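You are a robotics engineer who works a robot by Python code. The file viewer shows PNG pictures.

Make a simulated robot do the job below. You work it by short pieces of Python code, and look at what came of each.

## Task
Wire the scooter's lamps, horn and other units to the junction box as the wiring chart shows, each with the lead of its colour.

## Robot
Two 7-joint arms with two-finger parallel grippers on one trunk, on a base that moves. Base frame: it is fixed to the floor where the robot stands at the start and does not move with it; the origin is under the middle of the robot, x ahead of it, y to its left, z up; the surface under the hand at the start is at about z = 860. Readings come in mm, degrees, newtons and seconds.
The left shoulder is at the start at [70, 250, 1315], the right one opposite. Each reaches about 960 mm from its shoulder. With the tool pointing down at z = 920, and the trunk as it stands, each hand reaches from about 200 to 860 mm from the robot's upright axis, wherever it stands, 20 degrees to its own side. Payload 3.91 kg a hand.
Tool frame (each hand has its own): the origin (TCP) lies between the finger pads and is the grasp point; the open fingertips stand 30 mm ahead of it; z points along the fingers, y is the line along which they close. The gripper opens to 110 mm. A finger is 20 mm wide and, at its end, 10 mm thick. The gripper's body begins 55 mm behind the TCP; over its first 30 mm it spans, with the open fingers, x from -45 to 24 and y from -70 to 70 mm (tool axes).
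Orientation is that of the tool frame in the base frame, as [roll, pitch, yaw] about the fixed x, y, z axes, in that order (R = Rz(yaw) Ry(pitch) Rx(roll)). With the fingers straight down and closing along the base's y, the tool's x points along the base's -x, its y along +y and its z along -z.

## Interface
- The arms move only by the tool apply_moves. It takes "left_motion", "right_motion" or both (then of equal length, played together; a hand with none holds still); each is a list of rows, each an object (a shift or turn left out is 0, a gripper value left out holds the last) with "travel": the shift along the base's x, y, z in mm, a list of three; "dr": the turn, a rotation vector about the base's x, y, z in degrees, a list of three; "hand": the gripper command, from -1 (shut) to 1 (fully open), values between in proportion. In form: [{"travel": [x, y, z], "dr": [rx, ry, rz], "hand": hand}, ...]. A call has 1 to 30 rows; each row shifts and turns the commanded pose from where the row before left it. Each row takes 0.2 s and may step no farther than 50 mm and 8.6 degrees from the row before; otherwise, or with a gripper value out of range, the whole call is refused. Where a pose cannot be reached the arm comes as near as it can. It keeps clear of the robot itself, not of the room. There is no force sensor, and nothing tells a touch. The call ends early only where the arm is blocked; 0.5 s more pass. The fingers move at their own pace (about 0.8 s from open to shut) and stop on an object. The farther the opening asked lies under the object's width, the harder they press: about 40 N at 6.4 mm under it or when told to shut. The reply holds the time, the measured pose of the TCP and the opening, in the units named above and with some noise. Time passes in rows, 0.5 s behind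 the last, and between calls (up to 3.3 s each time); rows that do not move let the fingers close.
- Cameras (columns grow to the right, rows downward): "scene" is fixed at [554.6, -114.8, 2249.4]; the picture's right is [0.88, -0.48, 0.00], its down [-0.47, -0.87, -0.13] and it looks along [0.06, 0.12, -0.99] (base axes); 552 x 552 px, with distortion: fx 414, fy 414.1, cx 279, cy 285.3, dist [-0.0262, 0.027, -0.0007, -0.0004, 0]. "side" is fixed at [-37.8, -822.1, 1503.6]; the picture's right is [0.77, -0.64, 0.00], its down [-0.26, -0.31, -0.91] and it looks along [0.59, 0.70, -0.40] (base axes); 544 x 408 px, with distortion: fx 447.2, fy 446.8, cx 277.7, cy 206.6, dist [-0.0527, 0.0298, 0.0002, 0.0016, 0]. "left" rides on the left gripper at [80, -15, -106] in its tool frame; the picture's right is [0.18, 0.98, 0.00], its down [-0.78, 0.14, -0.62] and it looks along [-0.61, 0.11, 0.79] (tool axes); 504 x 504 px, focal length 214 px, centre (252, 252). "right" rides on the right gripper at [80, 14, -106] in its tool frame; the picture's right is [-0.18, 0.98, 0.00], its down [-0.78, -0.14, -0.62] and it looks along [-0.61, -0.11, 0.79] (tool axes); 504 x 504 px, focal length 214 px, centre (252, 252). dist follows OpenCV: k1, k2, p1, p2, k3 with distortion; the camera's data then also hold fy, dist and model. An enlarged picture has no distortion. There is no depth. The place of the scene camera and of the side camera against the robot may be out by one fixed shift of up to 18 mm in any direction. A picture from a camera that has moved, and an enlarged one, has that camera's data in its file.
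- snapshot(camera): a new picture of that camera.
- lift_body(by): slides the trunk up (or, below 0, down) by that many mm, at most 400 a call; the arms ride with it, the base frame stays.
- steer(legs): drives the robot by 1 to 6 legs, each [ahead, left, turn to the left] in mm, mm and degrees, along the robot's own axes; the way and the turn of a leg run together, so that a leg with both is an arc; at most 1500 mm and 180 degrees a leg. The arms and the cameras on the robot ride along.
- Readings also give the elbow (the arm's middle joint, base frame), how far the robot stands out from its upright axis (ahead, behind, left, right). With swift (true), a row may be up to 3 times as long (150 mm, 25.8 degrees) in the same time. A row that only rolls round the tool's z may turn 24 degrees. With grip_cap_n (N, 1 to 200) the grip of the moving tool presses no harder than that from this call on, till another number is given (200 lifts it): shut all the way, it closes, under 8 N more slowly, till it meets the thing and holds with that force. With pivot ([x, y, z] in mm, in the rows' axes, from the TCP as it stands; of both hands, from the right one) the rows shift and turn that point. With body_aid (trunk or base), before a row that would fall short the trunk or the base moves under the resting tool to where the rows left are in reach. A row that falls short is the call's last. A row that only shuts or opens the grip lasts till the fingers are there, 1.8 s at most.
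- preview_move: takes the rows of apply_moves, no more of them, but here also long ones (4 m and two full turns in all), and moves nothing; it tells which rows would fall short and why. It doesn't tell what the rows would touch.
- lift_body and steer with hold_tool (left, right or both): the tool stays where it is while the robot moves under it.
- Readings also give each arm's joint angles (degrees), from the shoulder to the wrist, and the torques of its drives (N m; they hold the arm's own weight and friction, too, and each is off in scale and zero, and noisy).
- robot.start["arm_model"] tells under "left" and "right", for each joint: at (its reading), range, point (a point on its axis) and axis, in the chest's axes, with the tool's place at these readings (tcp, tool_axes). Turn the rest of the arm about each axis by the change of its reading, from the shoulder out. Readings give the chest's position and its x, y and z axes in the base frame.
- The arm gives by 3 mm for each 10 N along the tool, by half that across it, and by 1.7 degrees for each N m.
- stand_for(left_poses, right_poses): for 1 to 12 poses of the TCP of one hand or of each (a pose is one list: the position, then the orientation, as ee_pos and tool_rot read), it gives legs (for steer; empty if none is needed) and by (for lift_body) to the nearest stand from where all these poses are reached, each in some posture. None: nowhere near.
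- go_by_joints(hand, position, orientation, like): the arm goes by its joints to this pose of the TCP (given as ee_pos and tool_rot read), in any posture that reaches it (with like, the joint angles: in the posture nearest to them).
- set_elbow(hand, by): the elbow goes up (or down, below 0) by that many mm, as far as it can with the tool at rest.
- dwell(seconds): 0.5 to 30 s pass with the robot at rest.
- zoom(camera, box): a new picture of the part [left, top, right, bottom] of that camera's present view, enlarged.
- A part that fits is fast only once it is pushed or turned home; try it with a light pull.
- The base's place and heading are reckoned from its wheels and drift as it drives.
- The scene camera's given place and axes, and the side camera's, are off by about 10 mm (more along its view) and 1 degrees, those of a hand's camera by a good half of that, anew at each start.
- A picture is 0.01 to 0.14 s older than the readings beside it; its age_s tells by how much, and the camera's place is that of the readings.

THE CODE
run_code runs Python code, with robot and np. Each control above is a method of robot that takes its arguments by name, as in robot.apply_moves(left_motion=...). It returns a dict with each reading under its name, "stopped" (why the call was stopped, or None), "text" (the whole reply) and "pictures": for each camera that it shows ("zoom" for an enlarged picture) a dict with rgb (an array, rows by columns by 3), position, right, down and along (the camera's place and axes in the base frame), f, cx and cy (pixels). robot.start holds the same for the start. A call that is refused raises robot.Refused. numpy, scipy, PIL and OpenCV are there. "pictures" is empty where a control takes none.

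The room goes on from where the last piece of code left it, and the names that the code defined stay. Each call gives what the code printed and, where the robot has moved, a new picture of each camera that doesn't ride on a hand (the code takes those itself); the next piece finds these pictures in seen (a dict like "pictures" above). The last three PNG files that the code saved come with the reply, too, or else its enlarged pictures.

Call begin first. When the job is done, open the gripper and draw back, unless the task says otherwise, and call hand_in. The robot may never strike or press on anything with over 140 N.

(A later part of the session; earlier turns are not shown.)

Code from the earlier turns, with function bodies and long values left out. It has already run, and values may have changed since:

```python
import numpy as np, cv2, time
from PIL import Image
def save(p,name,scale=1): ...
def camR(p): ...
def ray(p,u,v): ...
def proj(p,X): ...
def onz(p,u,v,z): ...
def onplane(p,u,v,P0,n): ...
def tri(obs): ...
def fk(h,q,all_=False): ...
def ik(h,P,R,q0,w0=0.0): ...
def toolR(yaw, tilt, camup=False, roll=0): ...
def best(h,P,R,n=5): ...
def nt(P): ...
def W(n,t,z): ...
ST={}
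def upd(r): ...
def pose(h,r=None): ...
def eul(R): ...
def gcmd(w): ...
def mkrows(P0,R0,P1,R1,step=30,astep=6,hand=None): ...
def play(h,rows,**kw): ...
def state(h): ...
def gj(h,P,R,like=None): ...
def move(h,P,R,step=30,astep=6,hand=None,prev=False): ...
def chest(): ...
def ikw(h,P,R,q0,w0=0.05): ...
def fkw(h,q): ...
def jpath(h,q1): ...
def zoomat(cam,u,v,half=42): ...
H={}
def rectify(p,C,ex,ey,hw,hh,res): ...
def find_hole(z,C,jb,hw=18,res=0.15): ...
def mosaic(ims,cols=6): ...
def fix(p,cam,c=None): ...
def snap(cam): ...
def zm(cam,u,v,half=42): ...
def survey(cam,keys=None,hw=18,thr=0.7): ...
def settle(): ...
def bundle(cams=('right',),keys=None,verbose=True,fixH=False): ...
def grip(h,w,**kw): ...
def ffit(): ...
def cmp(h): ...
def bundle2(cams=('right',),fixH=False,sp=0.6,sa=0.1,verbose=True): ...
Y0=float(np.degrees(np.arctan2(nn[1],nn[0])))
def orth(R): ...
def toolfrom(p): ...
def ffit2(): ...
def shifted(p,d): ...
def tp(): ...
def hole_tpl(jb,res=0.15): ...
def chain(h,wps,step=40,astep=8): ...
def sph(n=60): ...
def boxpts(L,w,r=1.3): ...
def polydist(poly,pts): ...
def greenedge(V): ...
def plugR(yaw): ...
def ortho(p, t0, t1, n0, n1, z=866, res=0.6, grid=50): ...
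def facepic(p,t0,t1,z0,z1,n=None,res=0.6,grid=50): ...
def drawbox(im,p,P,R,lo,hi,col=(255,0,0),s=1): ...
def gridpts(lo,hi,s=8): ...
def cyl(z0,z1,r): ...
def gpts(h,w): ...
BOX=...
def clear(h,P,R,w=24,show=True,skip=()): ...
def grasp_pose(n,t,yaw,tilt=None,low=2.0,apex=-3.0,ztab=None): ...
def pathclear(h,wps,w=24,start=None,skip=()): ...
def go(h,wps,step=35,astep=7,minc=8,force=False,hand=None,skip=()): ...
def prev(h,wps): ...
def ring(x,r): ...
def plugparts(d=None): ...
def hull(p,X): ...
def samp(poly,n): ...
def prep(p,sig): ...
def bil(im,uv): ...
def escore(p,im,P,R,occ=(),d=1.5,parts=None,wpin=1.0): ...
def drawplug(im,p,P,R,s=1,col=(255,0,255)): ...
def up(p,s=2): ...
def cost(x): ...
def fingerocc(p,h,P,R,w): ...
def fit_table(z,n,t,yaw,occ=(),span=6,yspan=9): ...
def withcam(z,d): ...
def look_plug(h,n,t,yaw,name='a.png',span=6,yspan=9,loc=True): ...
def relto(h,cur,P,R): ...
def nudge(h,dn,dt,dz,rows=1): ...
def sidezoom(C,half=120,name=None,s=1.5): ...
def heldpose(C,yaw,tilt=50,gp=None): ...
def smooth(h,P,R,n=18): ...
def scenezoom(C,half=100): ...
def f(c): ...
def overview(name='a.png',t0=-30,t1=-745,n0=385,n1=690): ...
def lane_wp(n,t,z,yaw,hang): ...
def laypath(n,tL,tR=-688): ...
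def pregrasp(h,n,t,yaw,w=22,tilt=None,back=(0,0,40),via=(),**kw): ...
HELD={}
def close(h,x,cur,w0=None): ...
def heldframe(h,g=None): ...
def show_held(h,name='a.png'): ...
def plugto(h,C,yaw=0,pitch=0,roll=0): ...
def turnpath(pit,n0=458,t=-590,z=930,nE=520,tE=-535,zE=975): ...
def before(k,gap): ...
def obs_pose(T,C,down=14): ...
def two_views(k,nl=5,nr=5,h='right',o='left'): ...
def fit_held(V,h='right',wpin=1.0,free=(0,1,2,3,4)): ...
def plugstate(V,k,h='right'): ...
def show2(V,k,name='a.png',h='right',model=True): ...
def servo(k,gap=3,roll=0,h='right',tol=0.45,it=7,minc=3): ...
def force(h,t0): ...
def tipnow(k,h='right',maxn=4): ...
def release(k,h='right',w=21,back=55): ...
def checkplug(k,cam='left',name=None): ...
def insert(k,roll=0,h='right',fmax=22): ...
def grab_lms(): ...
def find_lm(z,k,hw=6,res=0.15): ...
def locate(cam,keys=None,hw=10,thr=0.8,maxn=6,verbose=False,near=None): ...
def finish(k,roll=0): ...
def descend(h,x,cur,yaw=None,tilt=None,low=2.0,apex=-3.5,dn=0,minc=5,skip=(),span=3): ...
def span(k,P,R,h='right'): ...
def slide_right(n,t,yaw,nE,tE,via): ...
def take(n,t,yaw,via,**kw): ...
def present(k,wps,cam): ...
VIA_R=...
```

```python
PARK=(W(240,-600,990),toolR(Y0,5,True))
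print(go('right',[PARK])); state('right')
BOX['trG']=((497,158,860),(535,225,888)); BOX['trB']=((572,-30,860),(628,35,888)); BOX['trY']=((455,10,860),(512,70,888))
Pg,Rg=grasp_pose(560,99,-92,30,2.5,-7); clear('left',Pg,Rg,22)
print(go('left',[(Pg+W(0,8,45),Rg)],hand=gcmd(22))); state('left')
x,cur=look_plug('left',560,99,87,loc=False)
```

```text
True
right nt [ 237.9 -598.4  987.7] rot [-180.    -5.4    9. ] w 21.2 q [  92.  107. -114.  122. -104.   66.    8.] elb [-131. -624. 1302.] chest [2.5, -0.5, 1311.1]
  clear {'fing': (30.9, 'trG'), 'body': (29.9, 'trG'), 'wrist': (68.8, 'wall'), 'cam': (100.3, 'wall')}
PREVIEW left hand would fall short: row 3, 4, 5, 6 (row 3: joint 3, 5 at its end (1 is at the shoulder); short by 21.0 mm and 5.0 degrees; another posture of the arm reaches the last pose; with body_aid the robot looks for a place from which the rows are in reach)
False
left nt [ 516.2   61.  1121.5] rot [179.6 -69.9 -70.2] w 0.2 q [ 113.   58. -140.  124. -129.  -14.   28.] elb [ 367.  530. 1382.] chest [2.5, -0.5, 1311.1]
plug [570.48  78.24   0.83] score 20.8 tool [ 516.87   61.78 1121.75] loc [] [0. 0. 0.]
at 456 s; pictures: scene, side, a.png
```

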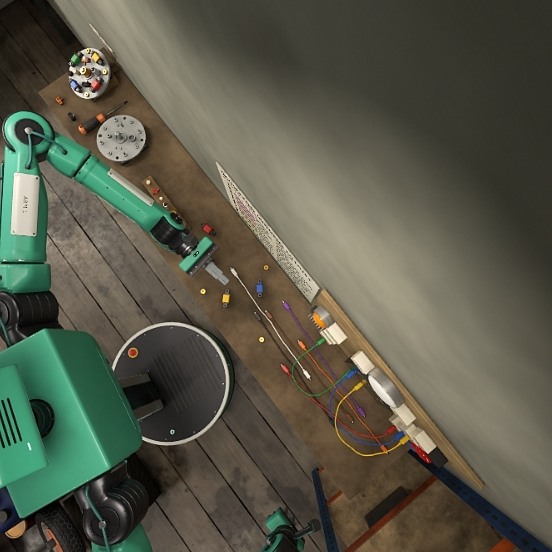

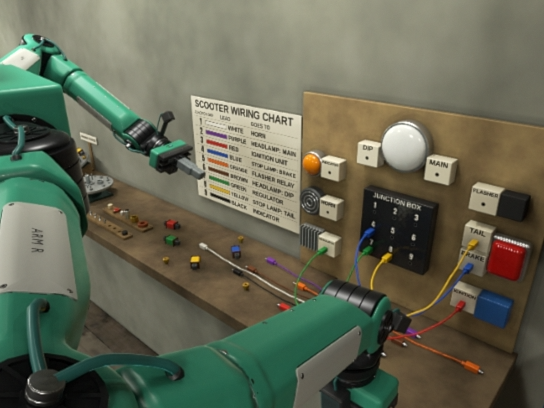

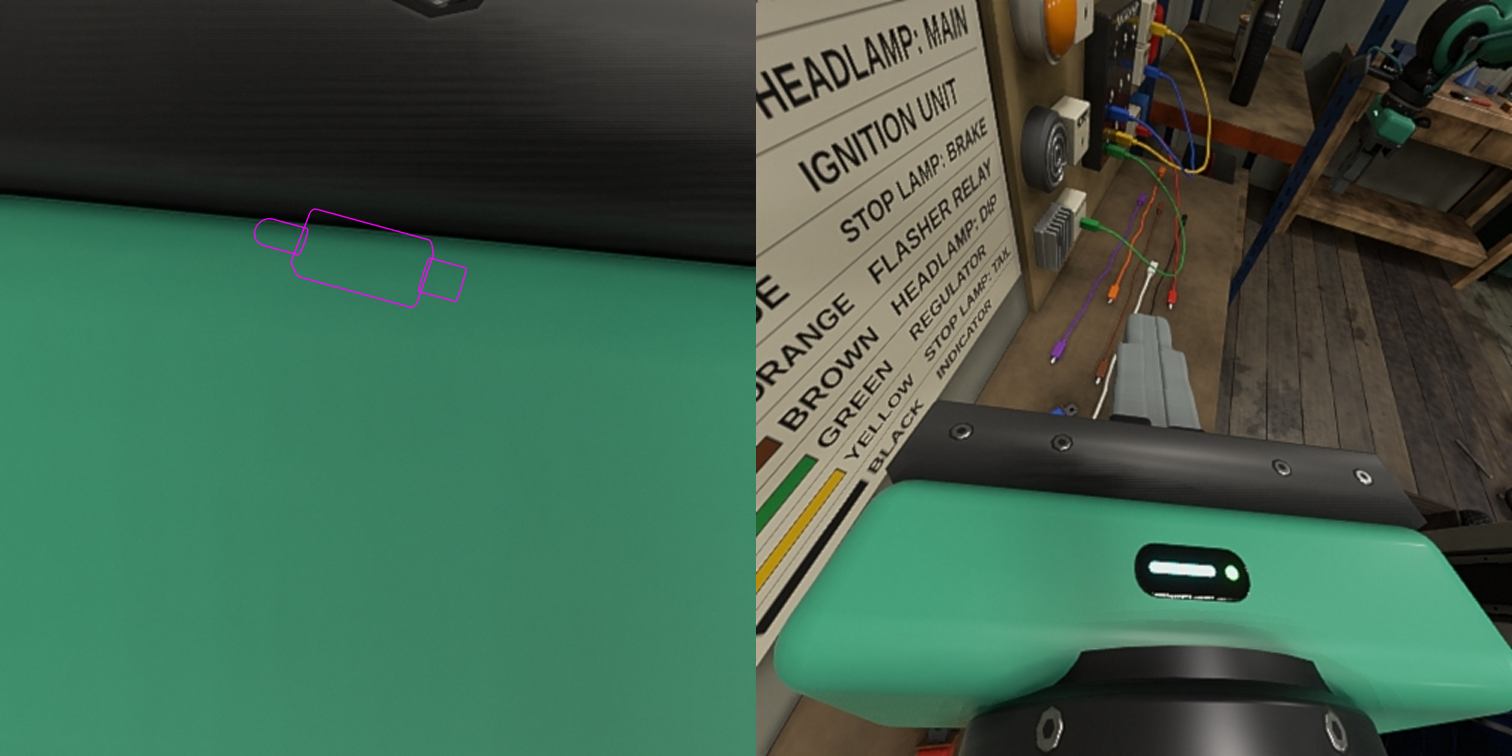

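```python
def repose(h,P,R,like,minc=25):
    q,e,m=ikw(h,P,R,like,0.2); q0=np.array(ST[h+'_joint angles']); worst=(1e9,)
    for s in np.linspace(0,1,25):
        Pp,Rp,pts=fkw(h,q0+(q-q0)*s); c=min(clear(h,Pp,Rp,ST[h+'_gripper_width'],False).values())
        if c[0]<worst[0]: worst=c
        el=nt(pts[3])
        if el[0]>560 or (el[0]>300 and el[2]<980): worst=(-1,'elbow')
    print('repose',q.round(0),round(e,1),round(m),worst)
    if e<2 and worst[0]>minc: gj(h,P,R,q); state(h); return True
    return False
if repose('left',W(510,110,1100),toolR(Y0-88,40,True),[55,62,-70,120,-75,45,-15]):
    if go('left',[(Pg+W(0,8,45),Rg)],hand=gcmd(22)):
        state('left'); x,cur=look_plug('left',560,99,87,loc=False)
```

```text
repose [ 63.  65. -69. 123. -84.  56. -28.] 0.1 21 (104.2, 'wall')
left nt [ 510.7  109.6 1099.6] rot [180.  -40.1 -78.5] w 0.2 q [ 63.  66. -70. 124. -84.  56. -28.] elb [ 329.  560. 1232.] chest [2.4, -0.6, 1310.7]
err [-0.2  4.4 -2.2]
left nt [560.3 124.7 937.1] rot [180.  -30.  -83.1] w 22.0 q [ 55.  56. -76. 105. -93.  56. -42.] elb [ 360.  518. 1176.] chest [2.3, -0.7, 1310.7]
plug [557.16  98.31  87.41] score 67.4 tool [560.12 122.97 938.9 ] loc [] [0. 0. 0.]
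at 461 s; pictures: scene, side, a.png
```

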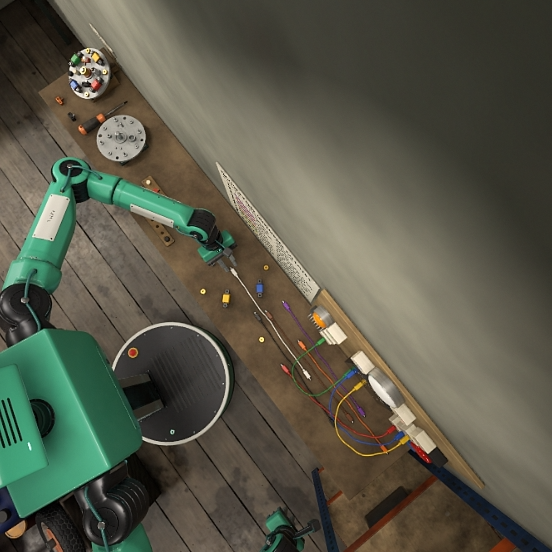

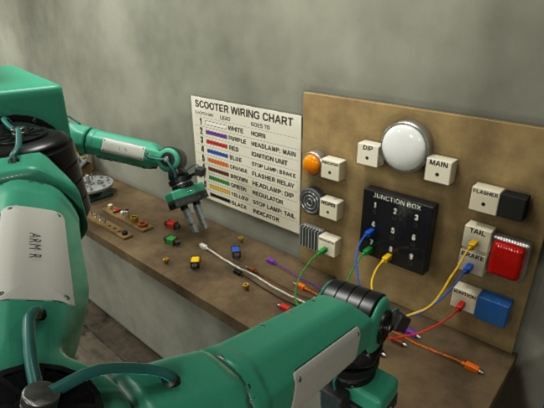

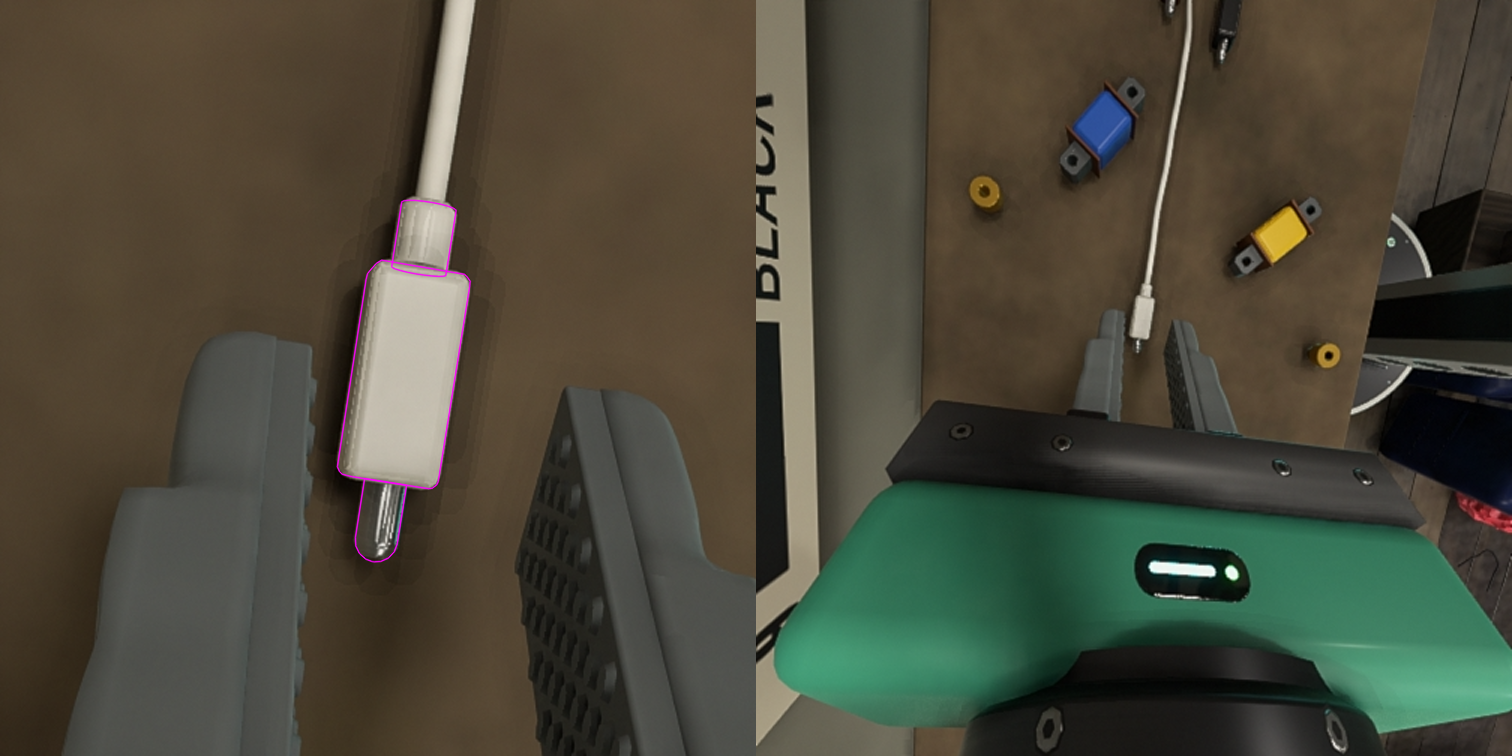

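```python
r=descend('left',x,cur,yaw=x[2]-180,tilt=30,low=2.0,apex=-6)
if r:
    close('left',*r)
    wps=[plugto('left',W(555,115,900),-92),plugto('left',W(550,225,940),-90)]
    print(go('left',wps,step=16)); sidezoom(W(540,-120,880),80,'b.png',1.5)
    wps=[plugto('left',W(548,160,1080),-90),plugto('left',W(546,45,1200),-90,5),plugto('left',W(545,-90,1275),-90,10),plugto('left',W(540,-130,1350),-90,15)]
    print(go('left',wps,step=22)); state('left'); sidezoom(W(540,-120,880),80,'c.png',1.5)
```

```text
err [ 0.5 -4.8  1.4]
plug [558.73  99.19  86.9 ] score 68.0 tool [558.7  108.32 906.85] loc [] [0. 0. 0.]
plug [558.    98.68  86.75] score 66.7 tool [558.24 111.06 895.29] loc [] [0. 0. 0.]
plug [559.54  98.53  86.78] score 66.7 tool [559.61 110.87 893.41] loc [] [0. 0. 0.]
grasp err [-0.49  0.01 -0.37]
width 10.8
held [-2.77  0.   29.38 59.93  0.    0.  ]
True
True
left nt [ 541.3 -112.4 1375.9] rot [-179.9  -45.2  -80.7] w 10.8 q [ 92.  28. -62. 102. -79.  73.  -4.] elb [ 494.  350. 1334.] chest [3.8, -1.6, 1313.8]
at 474 s; pictures: scene, side, a.png, b.png, c.png
```

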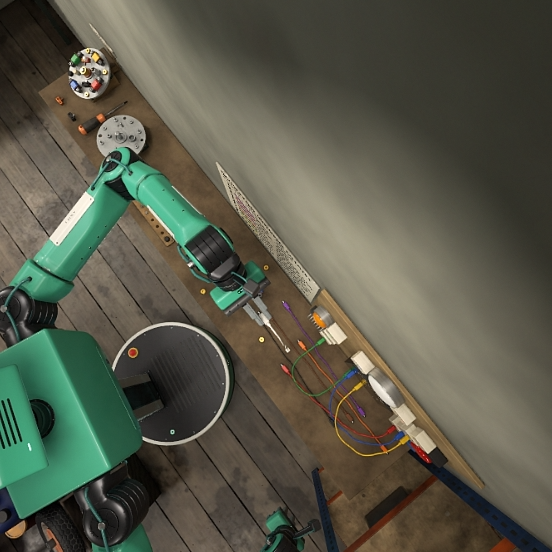

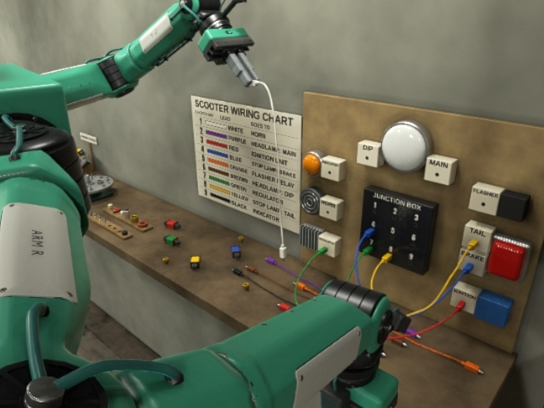

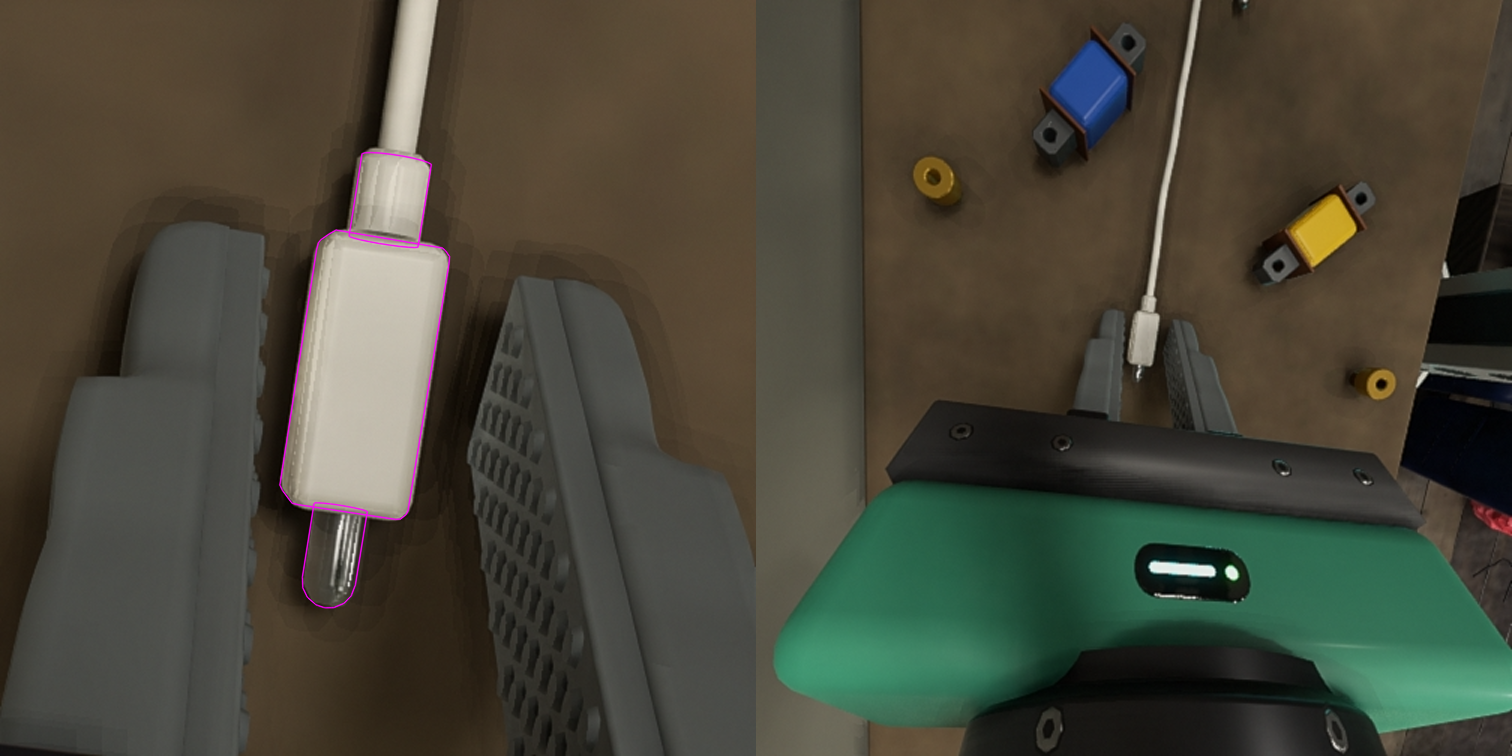

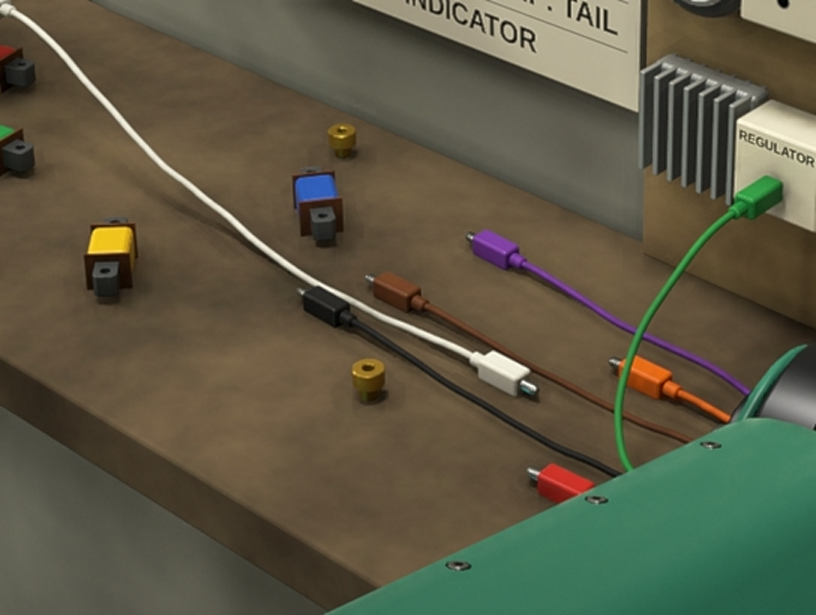

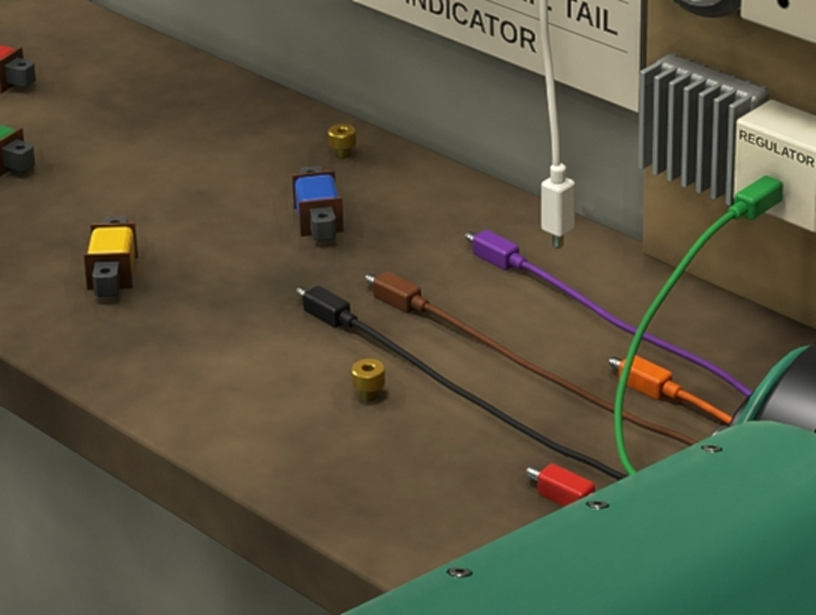

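```python
print(smooth('left',*plugto('left',W(440,-160,1345),-90,20),n=17))
for tE,pit in ((-560,35),(-540,30),(-520,30),(-500,25)):
    print(tE,pit,prev('left',[plugto('left',W(438,tE,1300),-90,pit),plugto('left',W(438,tE+10,1245),-90,pit)])[:120])
```

```text
True
-560 35 every row is in reach
-540 30 every row is in reach
-520 30 every row is in reach
-500 25 every row is in reach
at 481 s; pictures: scene, side
```

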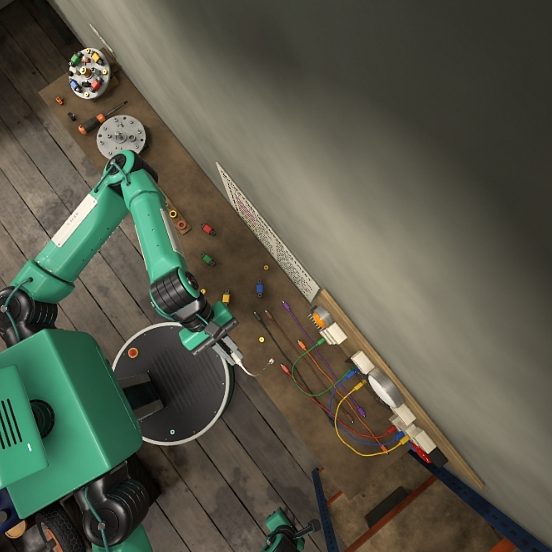

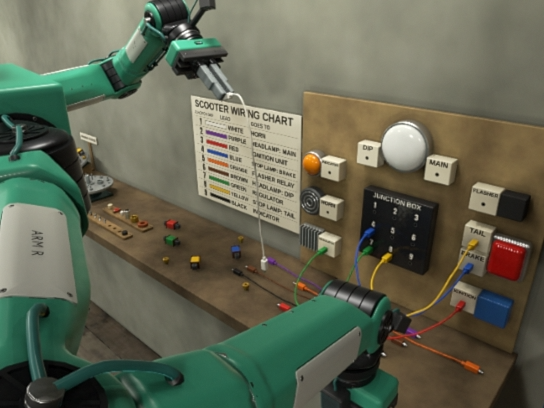

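```python
print(state('left')); print(state('right'))
print(HELD)
```

```text
left nt [ 439.  -140.  1364.2] rot [179.9 -49.8 -80.4] w 10.8 q [ 91.  26. -62. 117. -87.  66.  14.] elb [ 495.  341. 1333.] chest [3.5, -2.1, 1313.8]
None
right nt [ 238.9 -597.8  989.2] rot [-180.    -5.4    9. ] w 21.2 q [  94.  107. -116.  122. -104.   67.    8.] elb [-133. -623. 1298.] chest [3.5, -2.1, 1313.8]
None
{'right': array([-3.72,  0.06, 29.44, 40.01,  0.05,  0.  ]), 'left': array([-2.77,  0.  , 29.38, 59.93,  0.  ,  0.  ])}
at 481 s; pictures: none, as the robot has not moved
```

```python
P,R=plugto('left',W(438,-350,1335),-90,28); print(smooth('left',P,R,n=22))
P,R=plugto('left',W(438,-555,1315),-90,35); print(smooth('left',P,R,n=22))
robot.dwell(seconds=6); state('left')
z=sidezoom(W(440,-590,1050),130,'a.png'); 
z=scenezoom(W(440,-600,900),70); Image.fromarray(up(z,1.5)).save('b.png')
```

```text
True
True
left nt [ 436.9 -529.7 1332.1] rot [-179.6  -65.5  -81.3] w 10.8 q [  91.  -23.  -74.   63. -103.   39.    6.] elb [ 437.    6. 1325.] chest [4.1, -4.2, 1312.9]
at 500 s; pictures: scene, side, a.png, b.png
```

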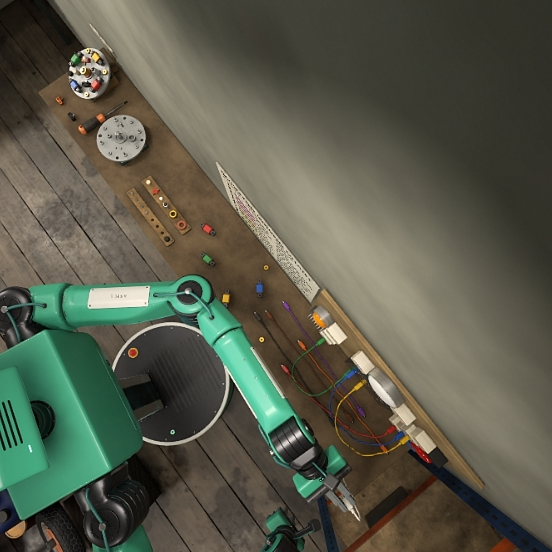

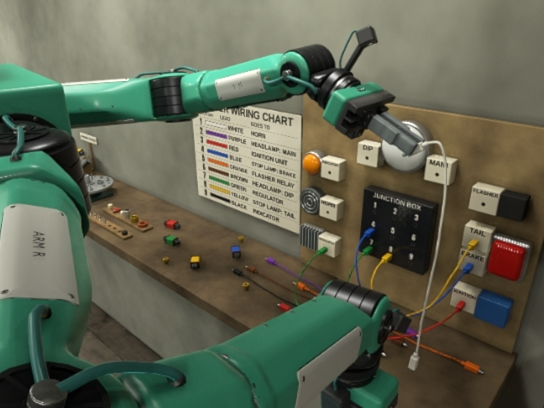

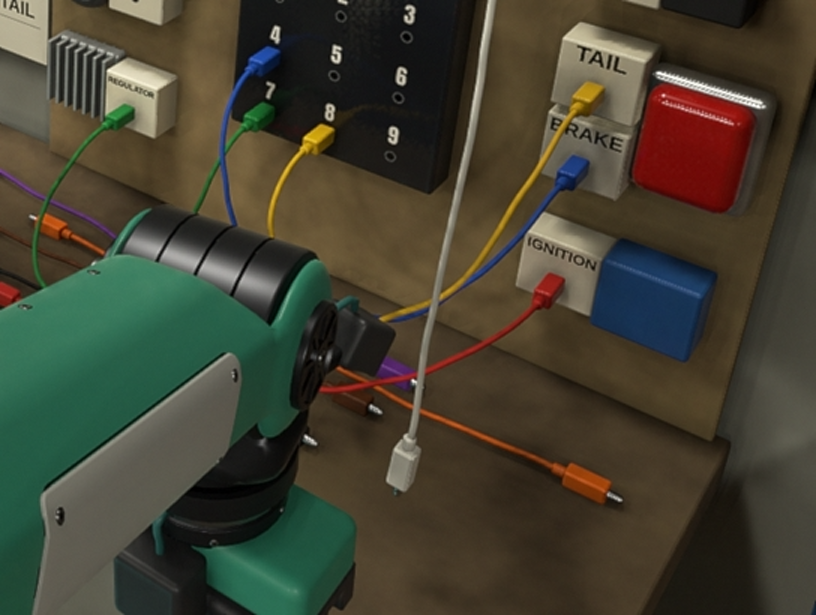

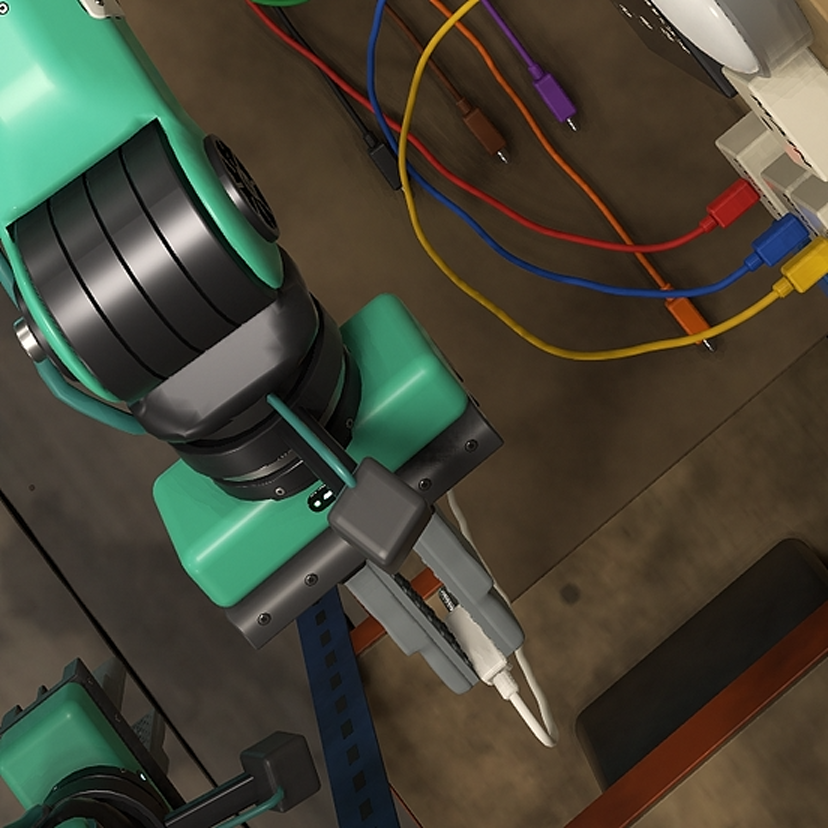

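```python
ims=[]
for i in range(4):
    z=sidezoom(W(440,-605,915),40)
    im=up(z,0.75)
    for tt in (-560,-580,-600,-620,-640):
        for zz in (861,900,940):
            u,v=proj(z,W(438,tt,zz))*0.75; cv2.circle(im,(int(u),int(v)),2,(0,255,255),-1)
    ims.append(im); robot.dwell(seconds=0.6)
Image.fromarray(np.hstack(ims)).save('a.png')
p=snap('left'); save(p,'b.png',1.5)
p=snap('right'); save(p,'c.png',1.5)
```

```text
at 503 s; pictures: scene, side, a.png, b.png, c.png
```

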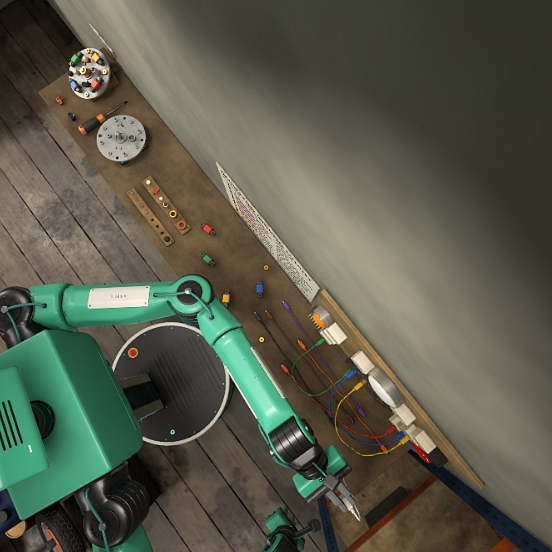

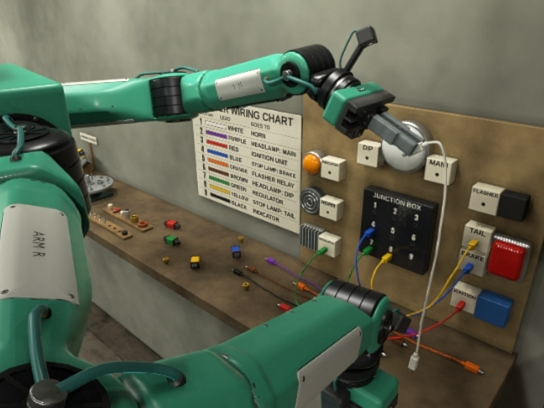

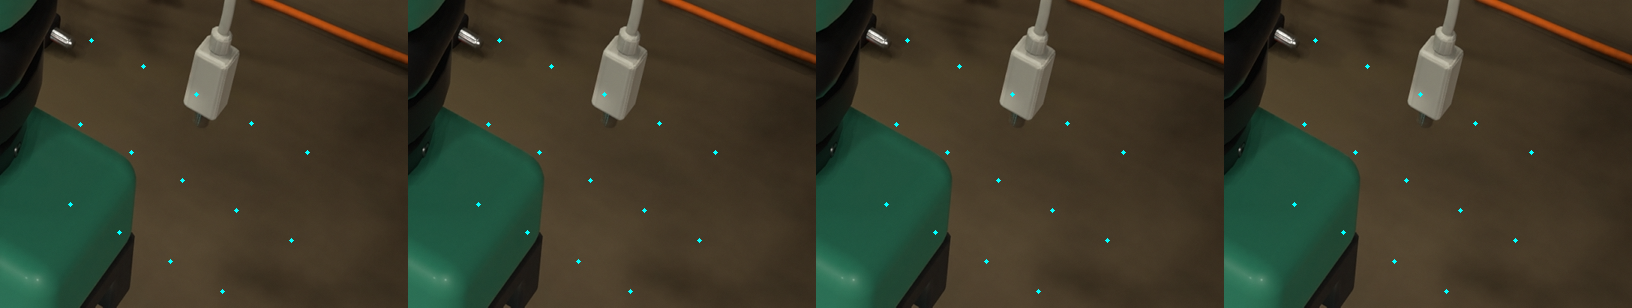

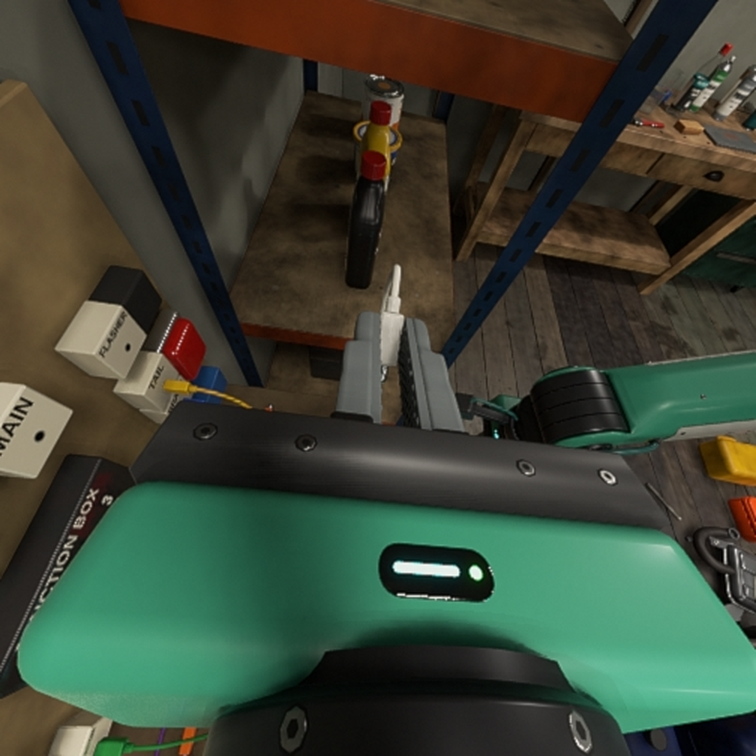

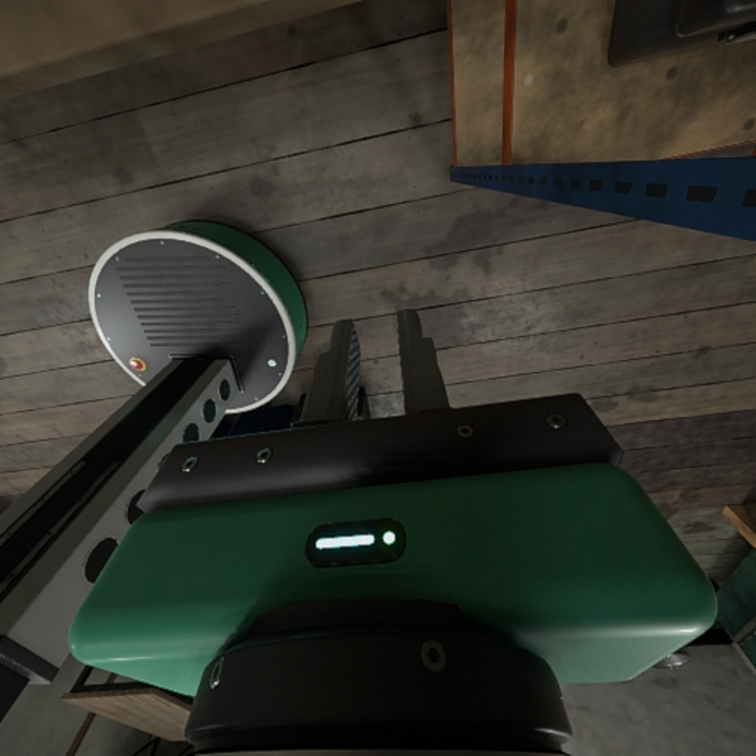

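```python
P,R=plugto('left',W(438,-555,1256),-90,35); print(smooth('left',P,R,n=12))
path=[(-515,1228,28),(-440,1170,20),(-350,1090,10),(-270,1000,3),(-205,920,0),(-172,888,0)]
wps=[plugto('left',W(438,t,z),-90,p) for t,z,p in path]
print(go('left',wps,step=30)); state('left')
overview('a.png'); sidezoom(W(440,-520,880),110,'b.png')
```

```text
True
True
left nt [ 437.6 -157.7  912.1] rot [179.8 -30.1 -80.9] w 10.8 q [  70.   20. -105.  105. -122.   46.   14.] elb [ 483.  290. 1181.] chest [2.7, -1.2, 1316.0]
at 510 s; pictures: scene, side, a.png, b.png
```

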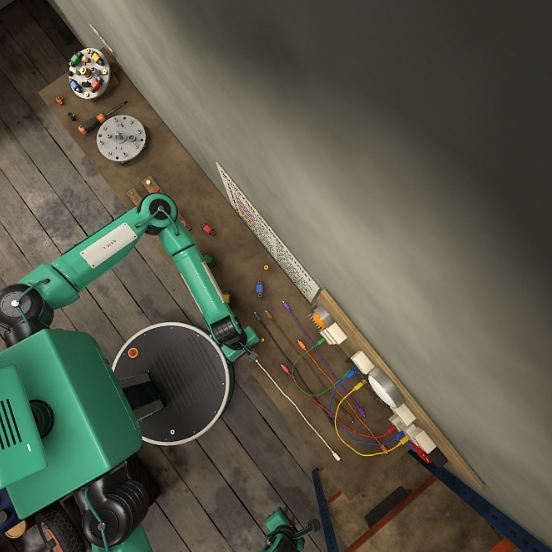

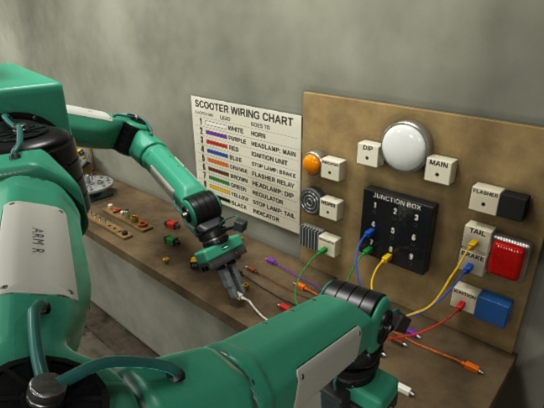

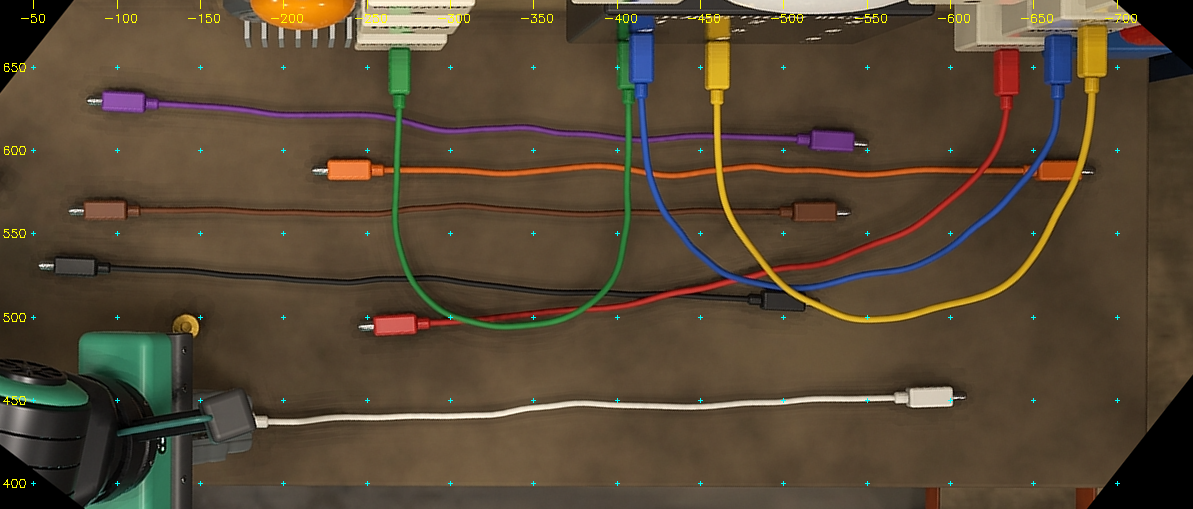

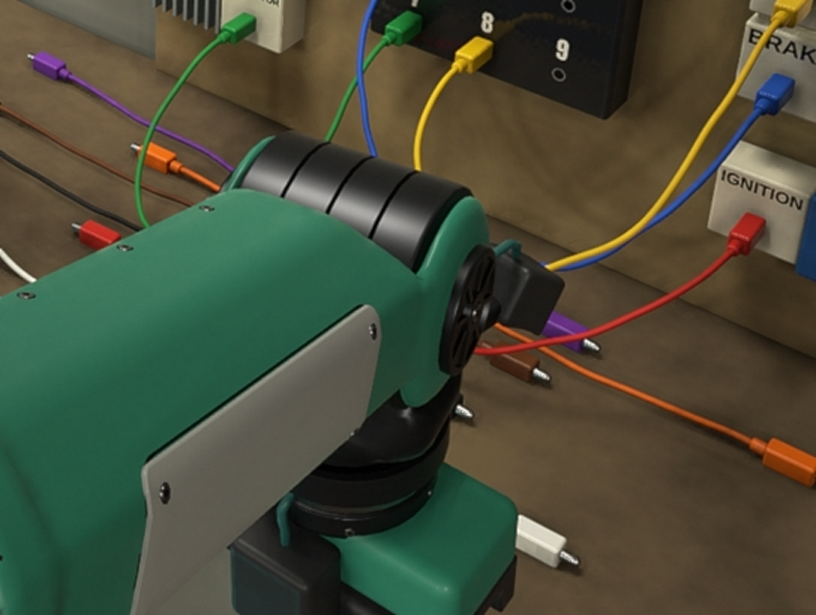

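```python
print(go('left',[plugto('left',W(438,-160,874),-90,0)],step=10))
p=snap('left'); P,R=toolfrom(p); c=P+R@heldframe('left')[0]; print(nt(c)); nudge('left',0,0,868.5-c[2]); grip('left',24)
P,R=pose('left'); print(go('left',[(P+W(0,15,60),R)],step=18))
print(go('left',[(W(470,60,1060),toolR(Y0-80,50,True))]))
P,R=obs_pose(H['J1'],W(550,-10,1130),9); print(nt(P)); print(go('left',[(P,R)])); state('left')
overview('a.png'); save(snap('left'),'b.png',1.5)
```

```text
True
[ 437.1  -160.93  877.88]
True
True
[ 554.78 -124.83 1059.01]
True
left nt [ 556.8 -126.1 1060.2] rot [ -1.3 -86.4 112.2] w 23.8 q [  57.   36.  -89.  102. -123.  -16.    2.] elb [ 419.  411. 1134.] chest [3.1, -1.2, 1316.0]
at 519 s; pictures: scene, side, a.png, b.png
```

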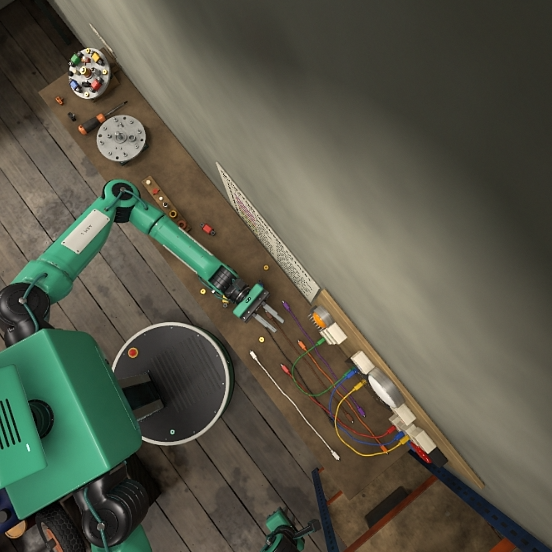

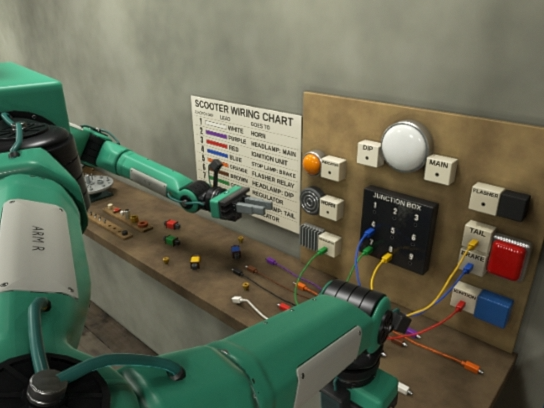

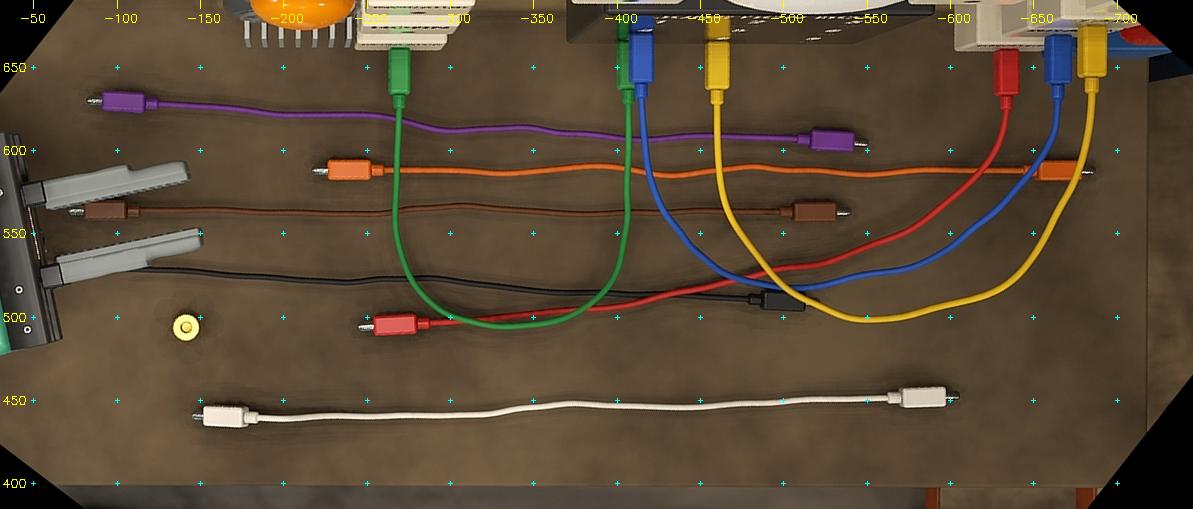

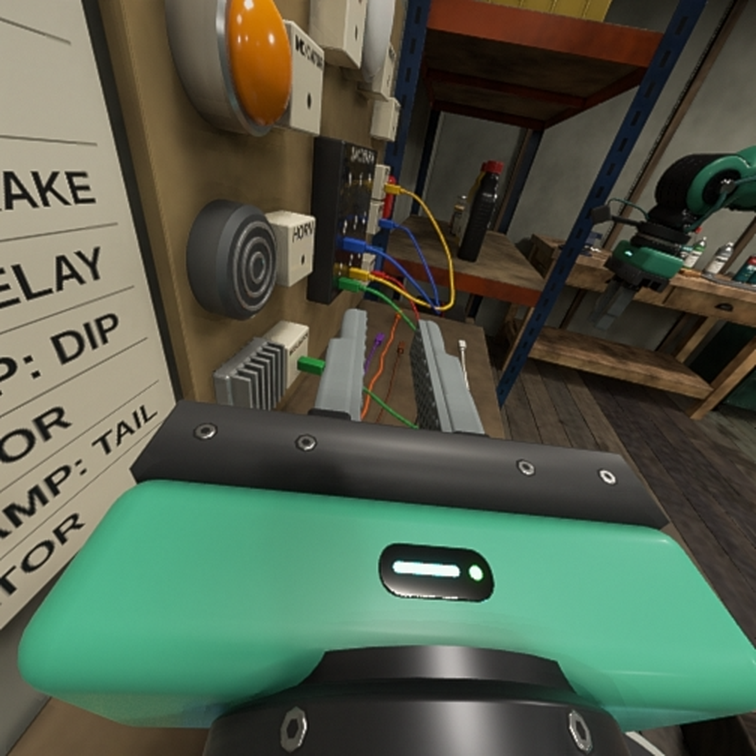

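```python
ok=take(452,-585,-89,[(W(400,-580,1020),toolR(Y0-50,25,True)),(W(430,-540,990),toolR(Y0-85,42,True))]); print(ok)
```

```text
right nt [ 452.5 -559.4  927.2] rot [179.4 -50.  -79.3] w 21.9 q [  82.   54. -121.  102. -138.   93.  143.] elb [ 218. -607. 1268.] chest [5.5, -0.7, 1314.3]
plug [ 451.44 -583.1   -88.17] score 53.8 tool [ 453.13 -560.38  928.07] loc [] [0. 0. 0.]
plug [ 451.85 -583.91  -88.22] score 53.3 tool [ 451.02 -563.36  904.86] loc [] [0. 0. 0.]
plug [ 449.18 -583.04  -88.06] score 51.4 tool [ 448.45 -561.76  890.38] loc [] [0. 0. 0.]
grasp err [-0.06  1.24  0.64]
width 10.9
held [-4.6   0.   31.59 39.87  0.    0.  ]
True
at 526 s; pictures: scene, side, a.png
```

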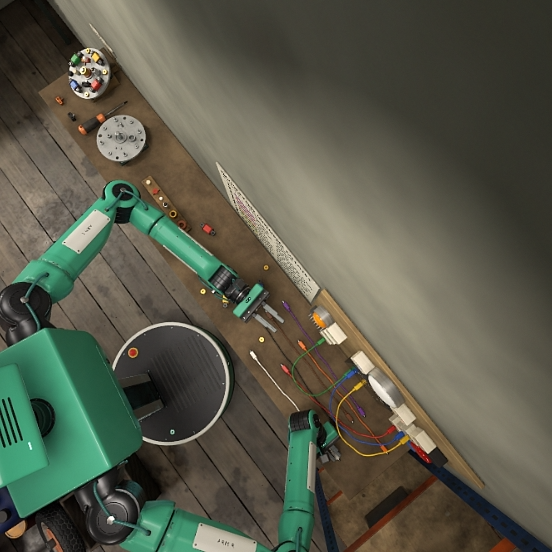

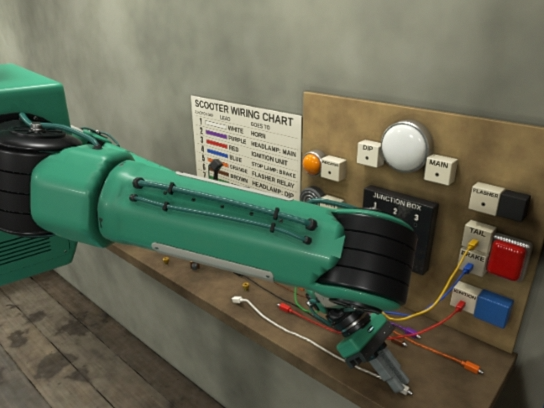

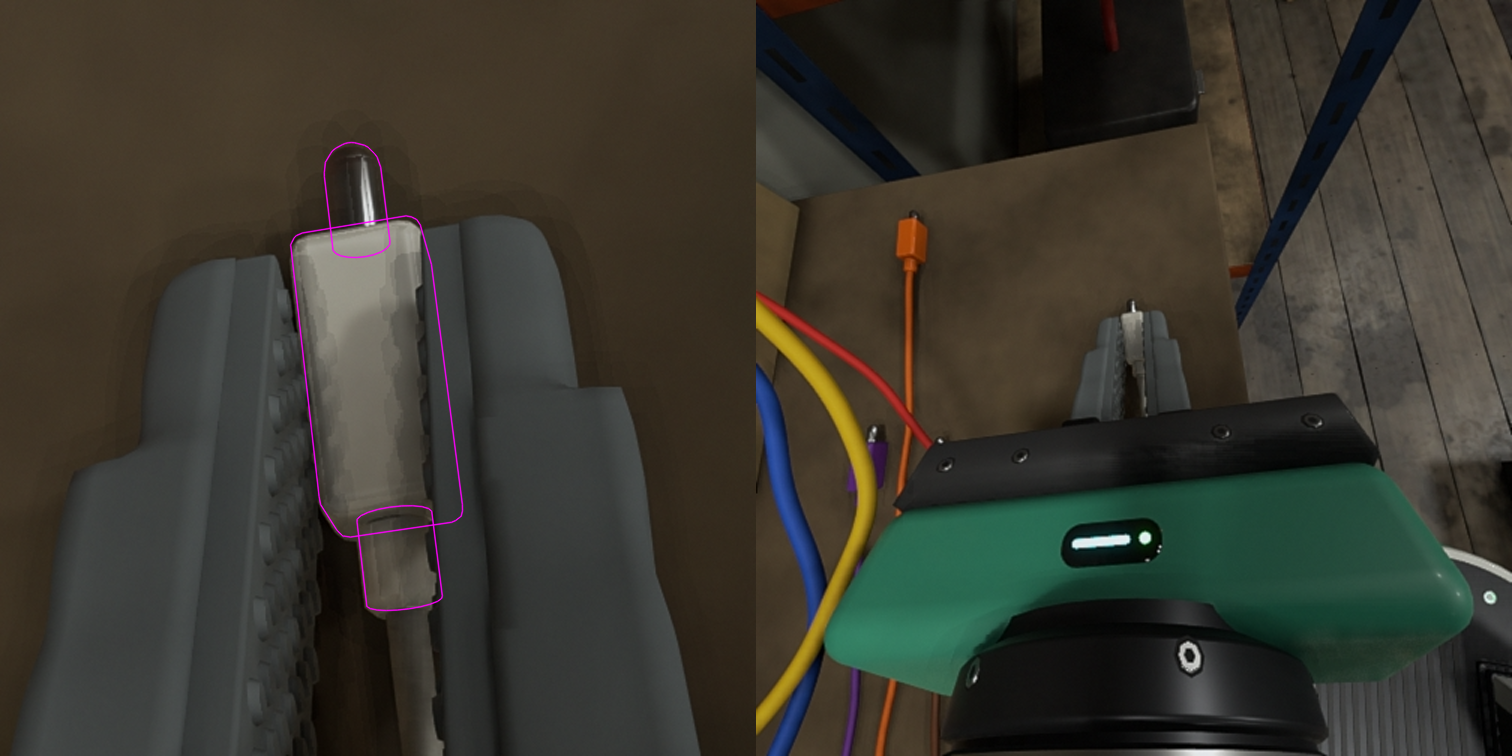

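```python
P,R=pose('right')
wps=[(P+W(0,-15,25),R),plugto('right',W(465,-615,950),-75,-10),plugto('right',W(510,-605,1030),-35,-16),plugto('right',W(555,-530,1085),-8,-10),plugto('right',W(595,-420,1095),0,-3)]
print(present('J1',wps,W(550,-30,1125)))
overview('a.png')
```

```text
right nt [ 587.4 -388.  1117.7] rot [179.9 -50.1   9. ] w 10.9 q [  99.   62. -113.  118. -142.   48.   72.] elb [ 178. -629. 1337.] chest [6.9, -2.0, 1314.0]
True
left nt [ 555.4 -144.6 1055.1] rot [  2.1 -86.1 110.2] w 23.8 q [  52.   34.  -82.  101. -122.  -12.   -1.] elb [ 411.  394. 1100.] chest [6.8, -2.1, 1314.0]
held [-4.6   0.   31.59 39.87  0.    0.  ] -> [-4.99 -0.02 31.39 40.59  0.19  0.  ] 55.1
tip [-20.95  -1.13   1.06] -0.01 0.98 loc ['J1', 'lJ1', 'lJ4', 'T0', 'J2'] ['J1', 'lJ1', 'lJ4', 'T0', 'J2']
True
at 533 s; pictures: scene, side, b.png, c.png, a.png
```

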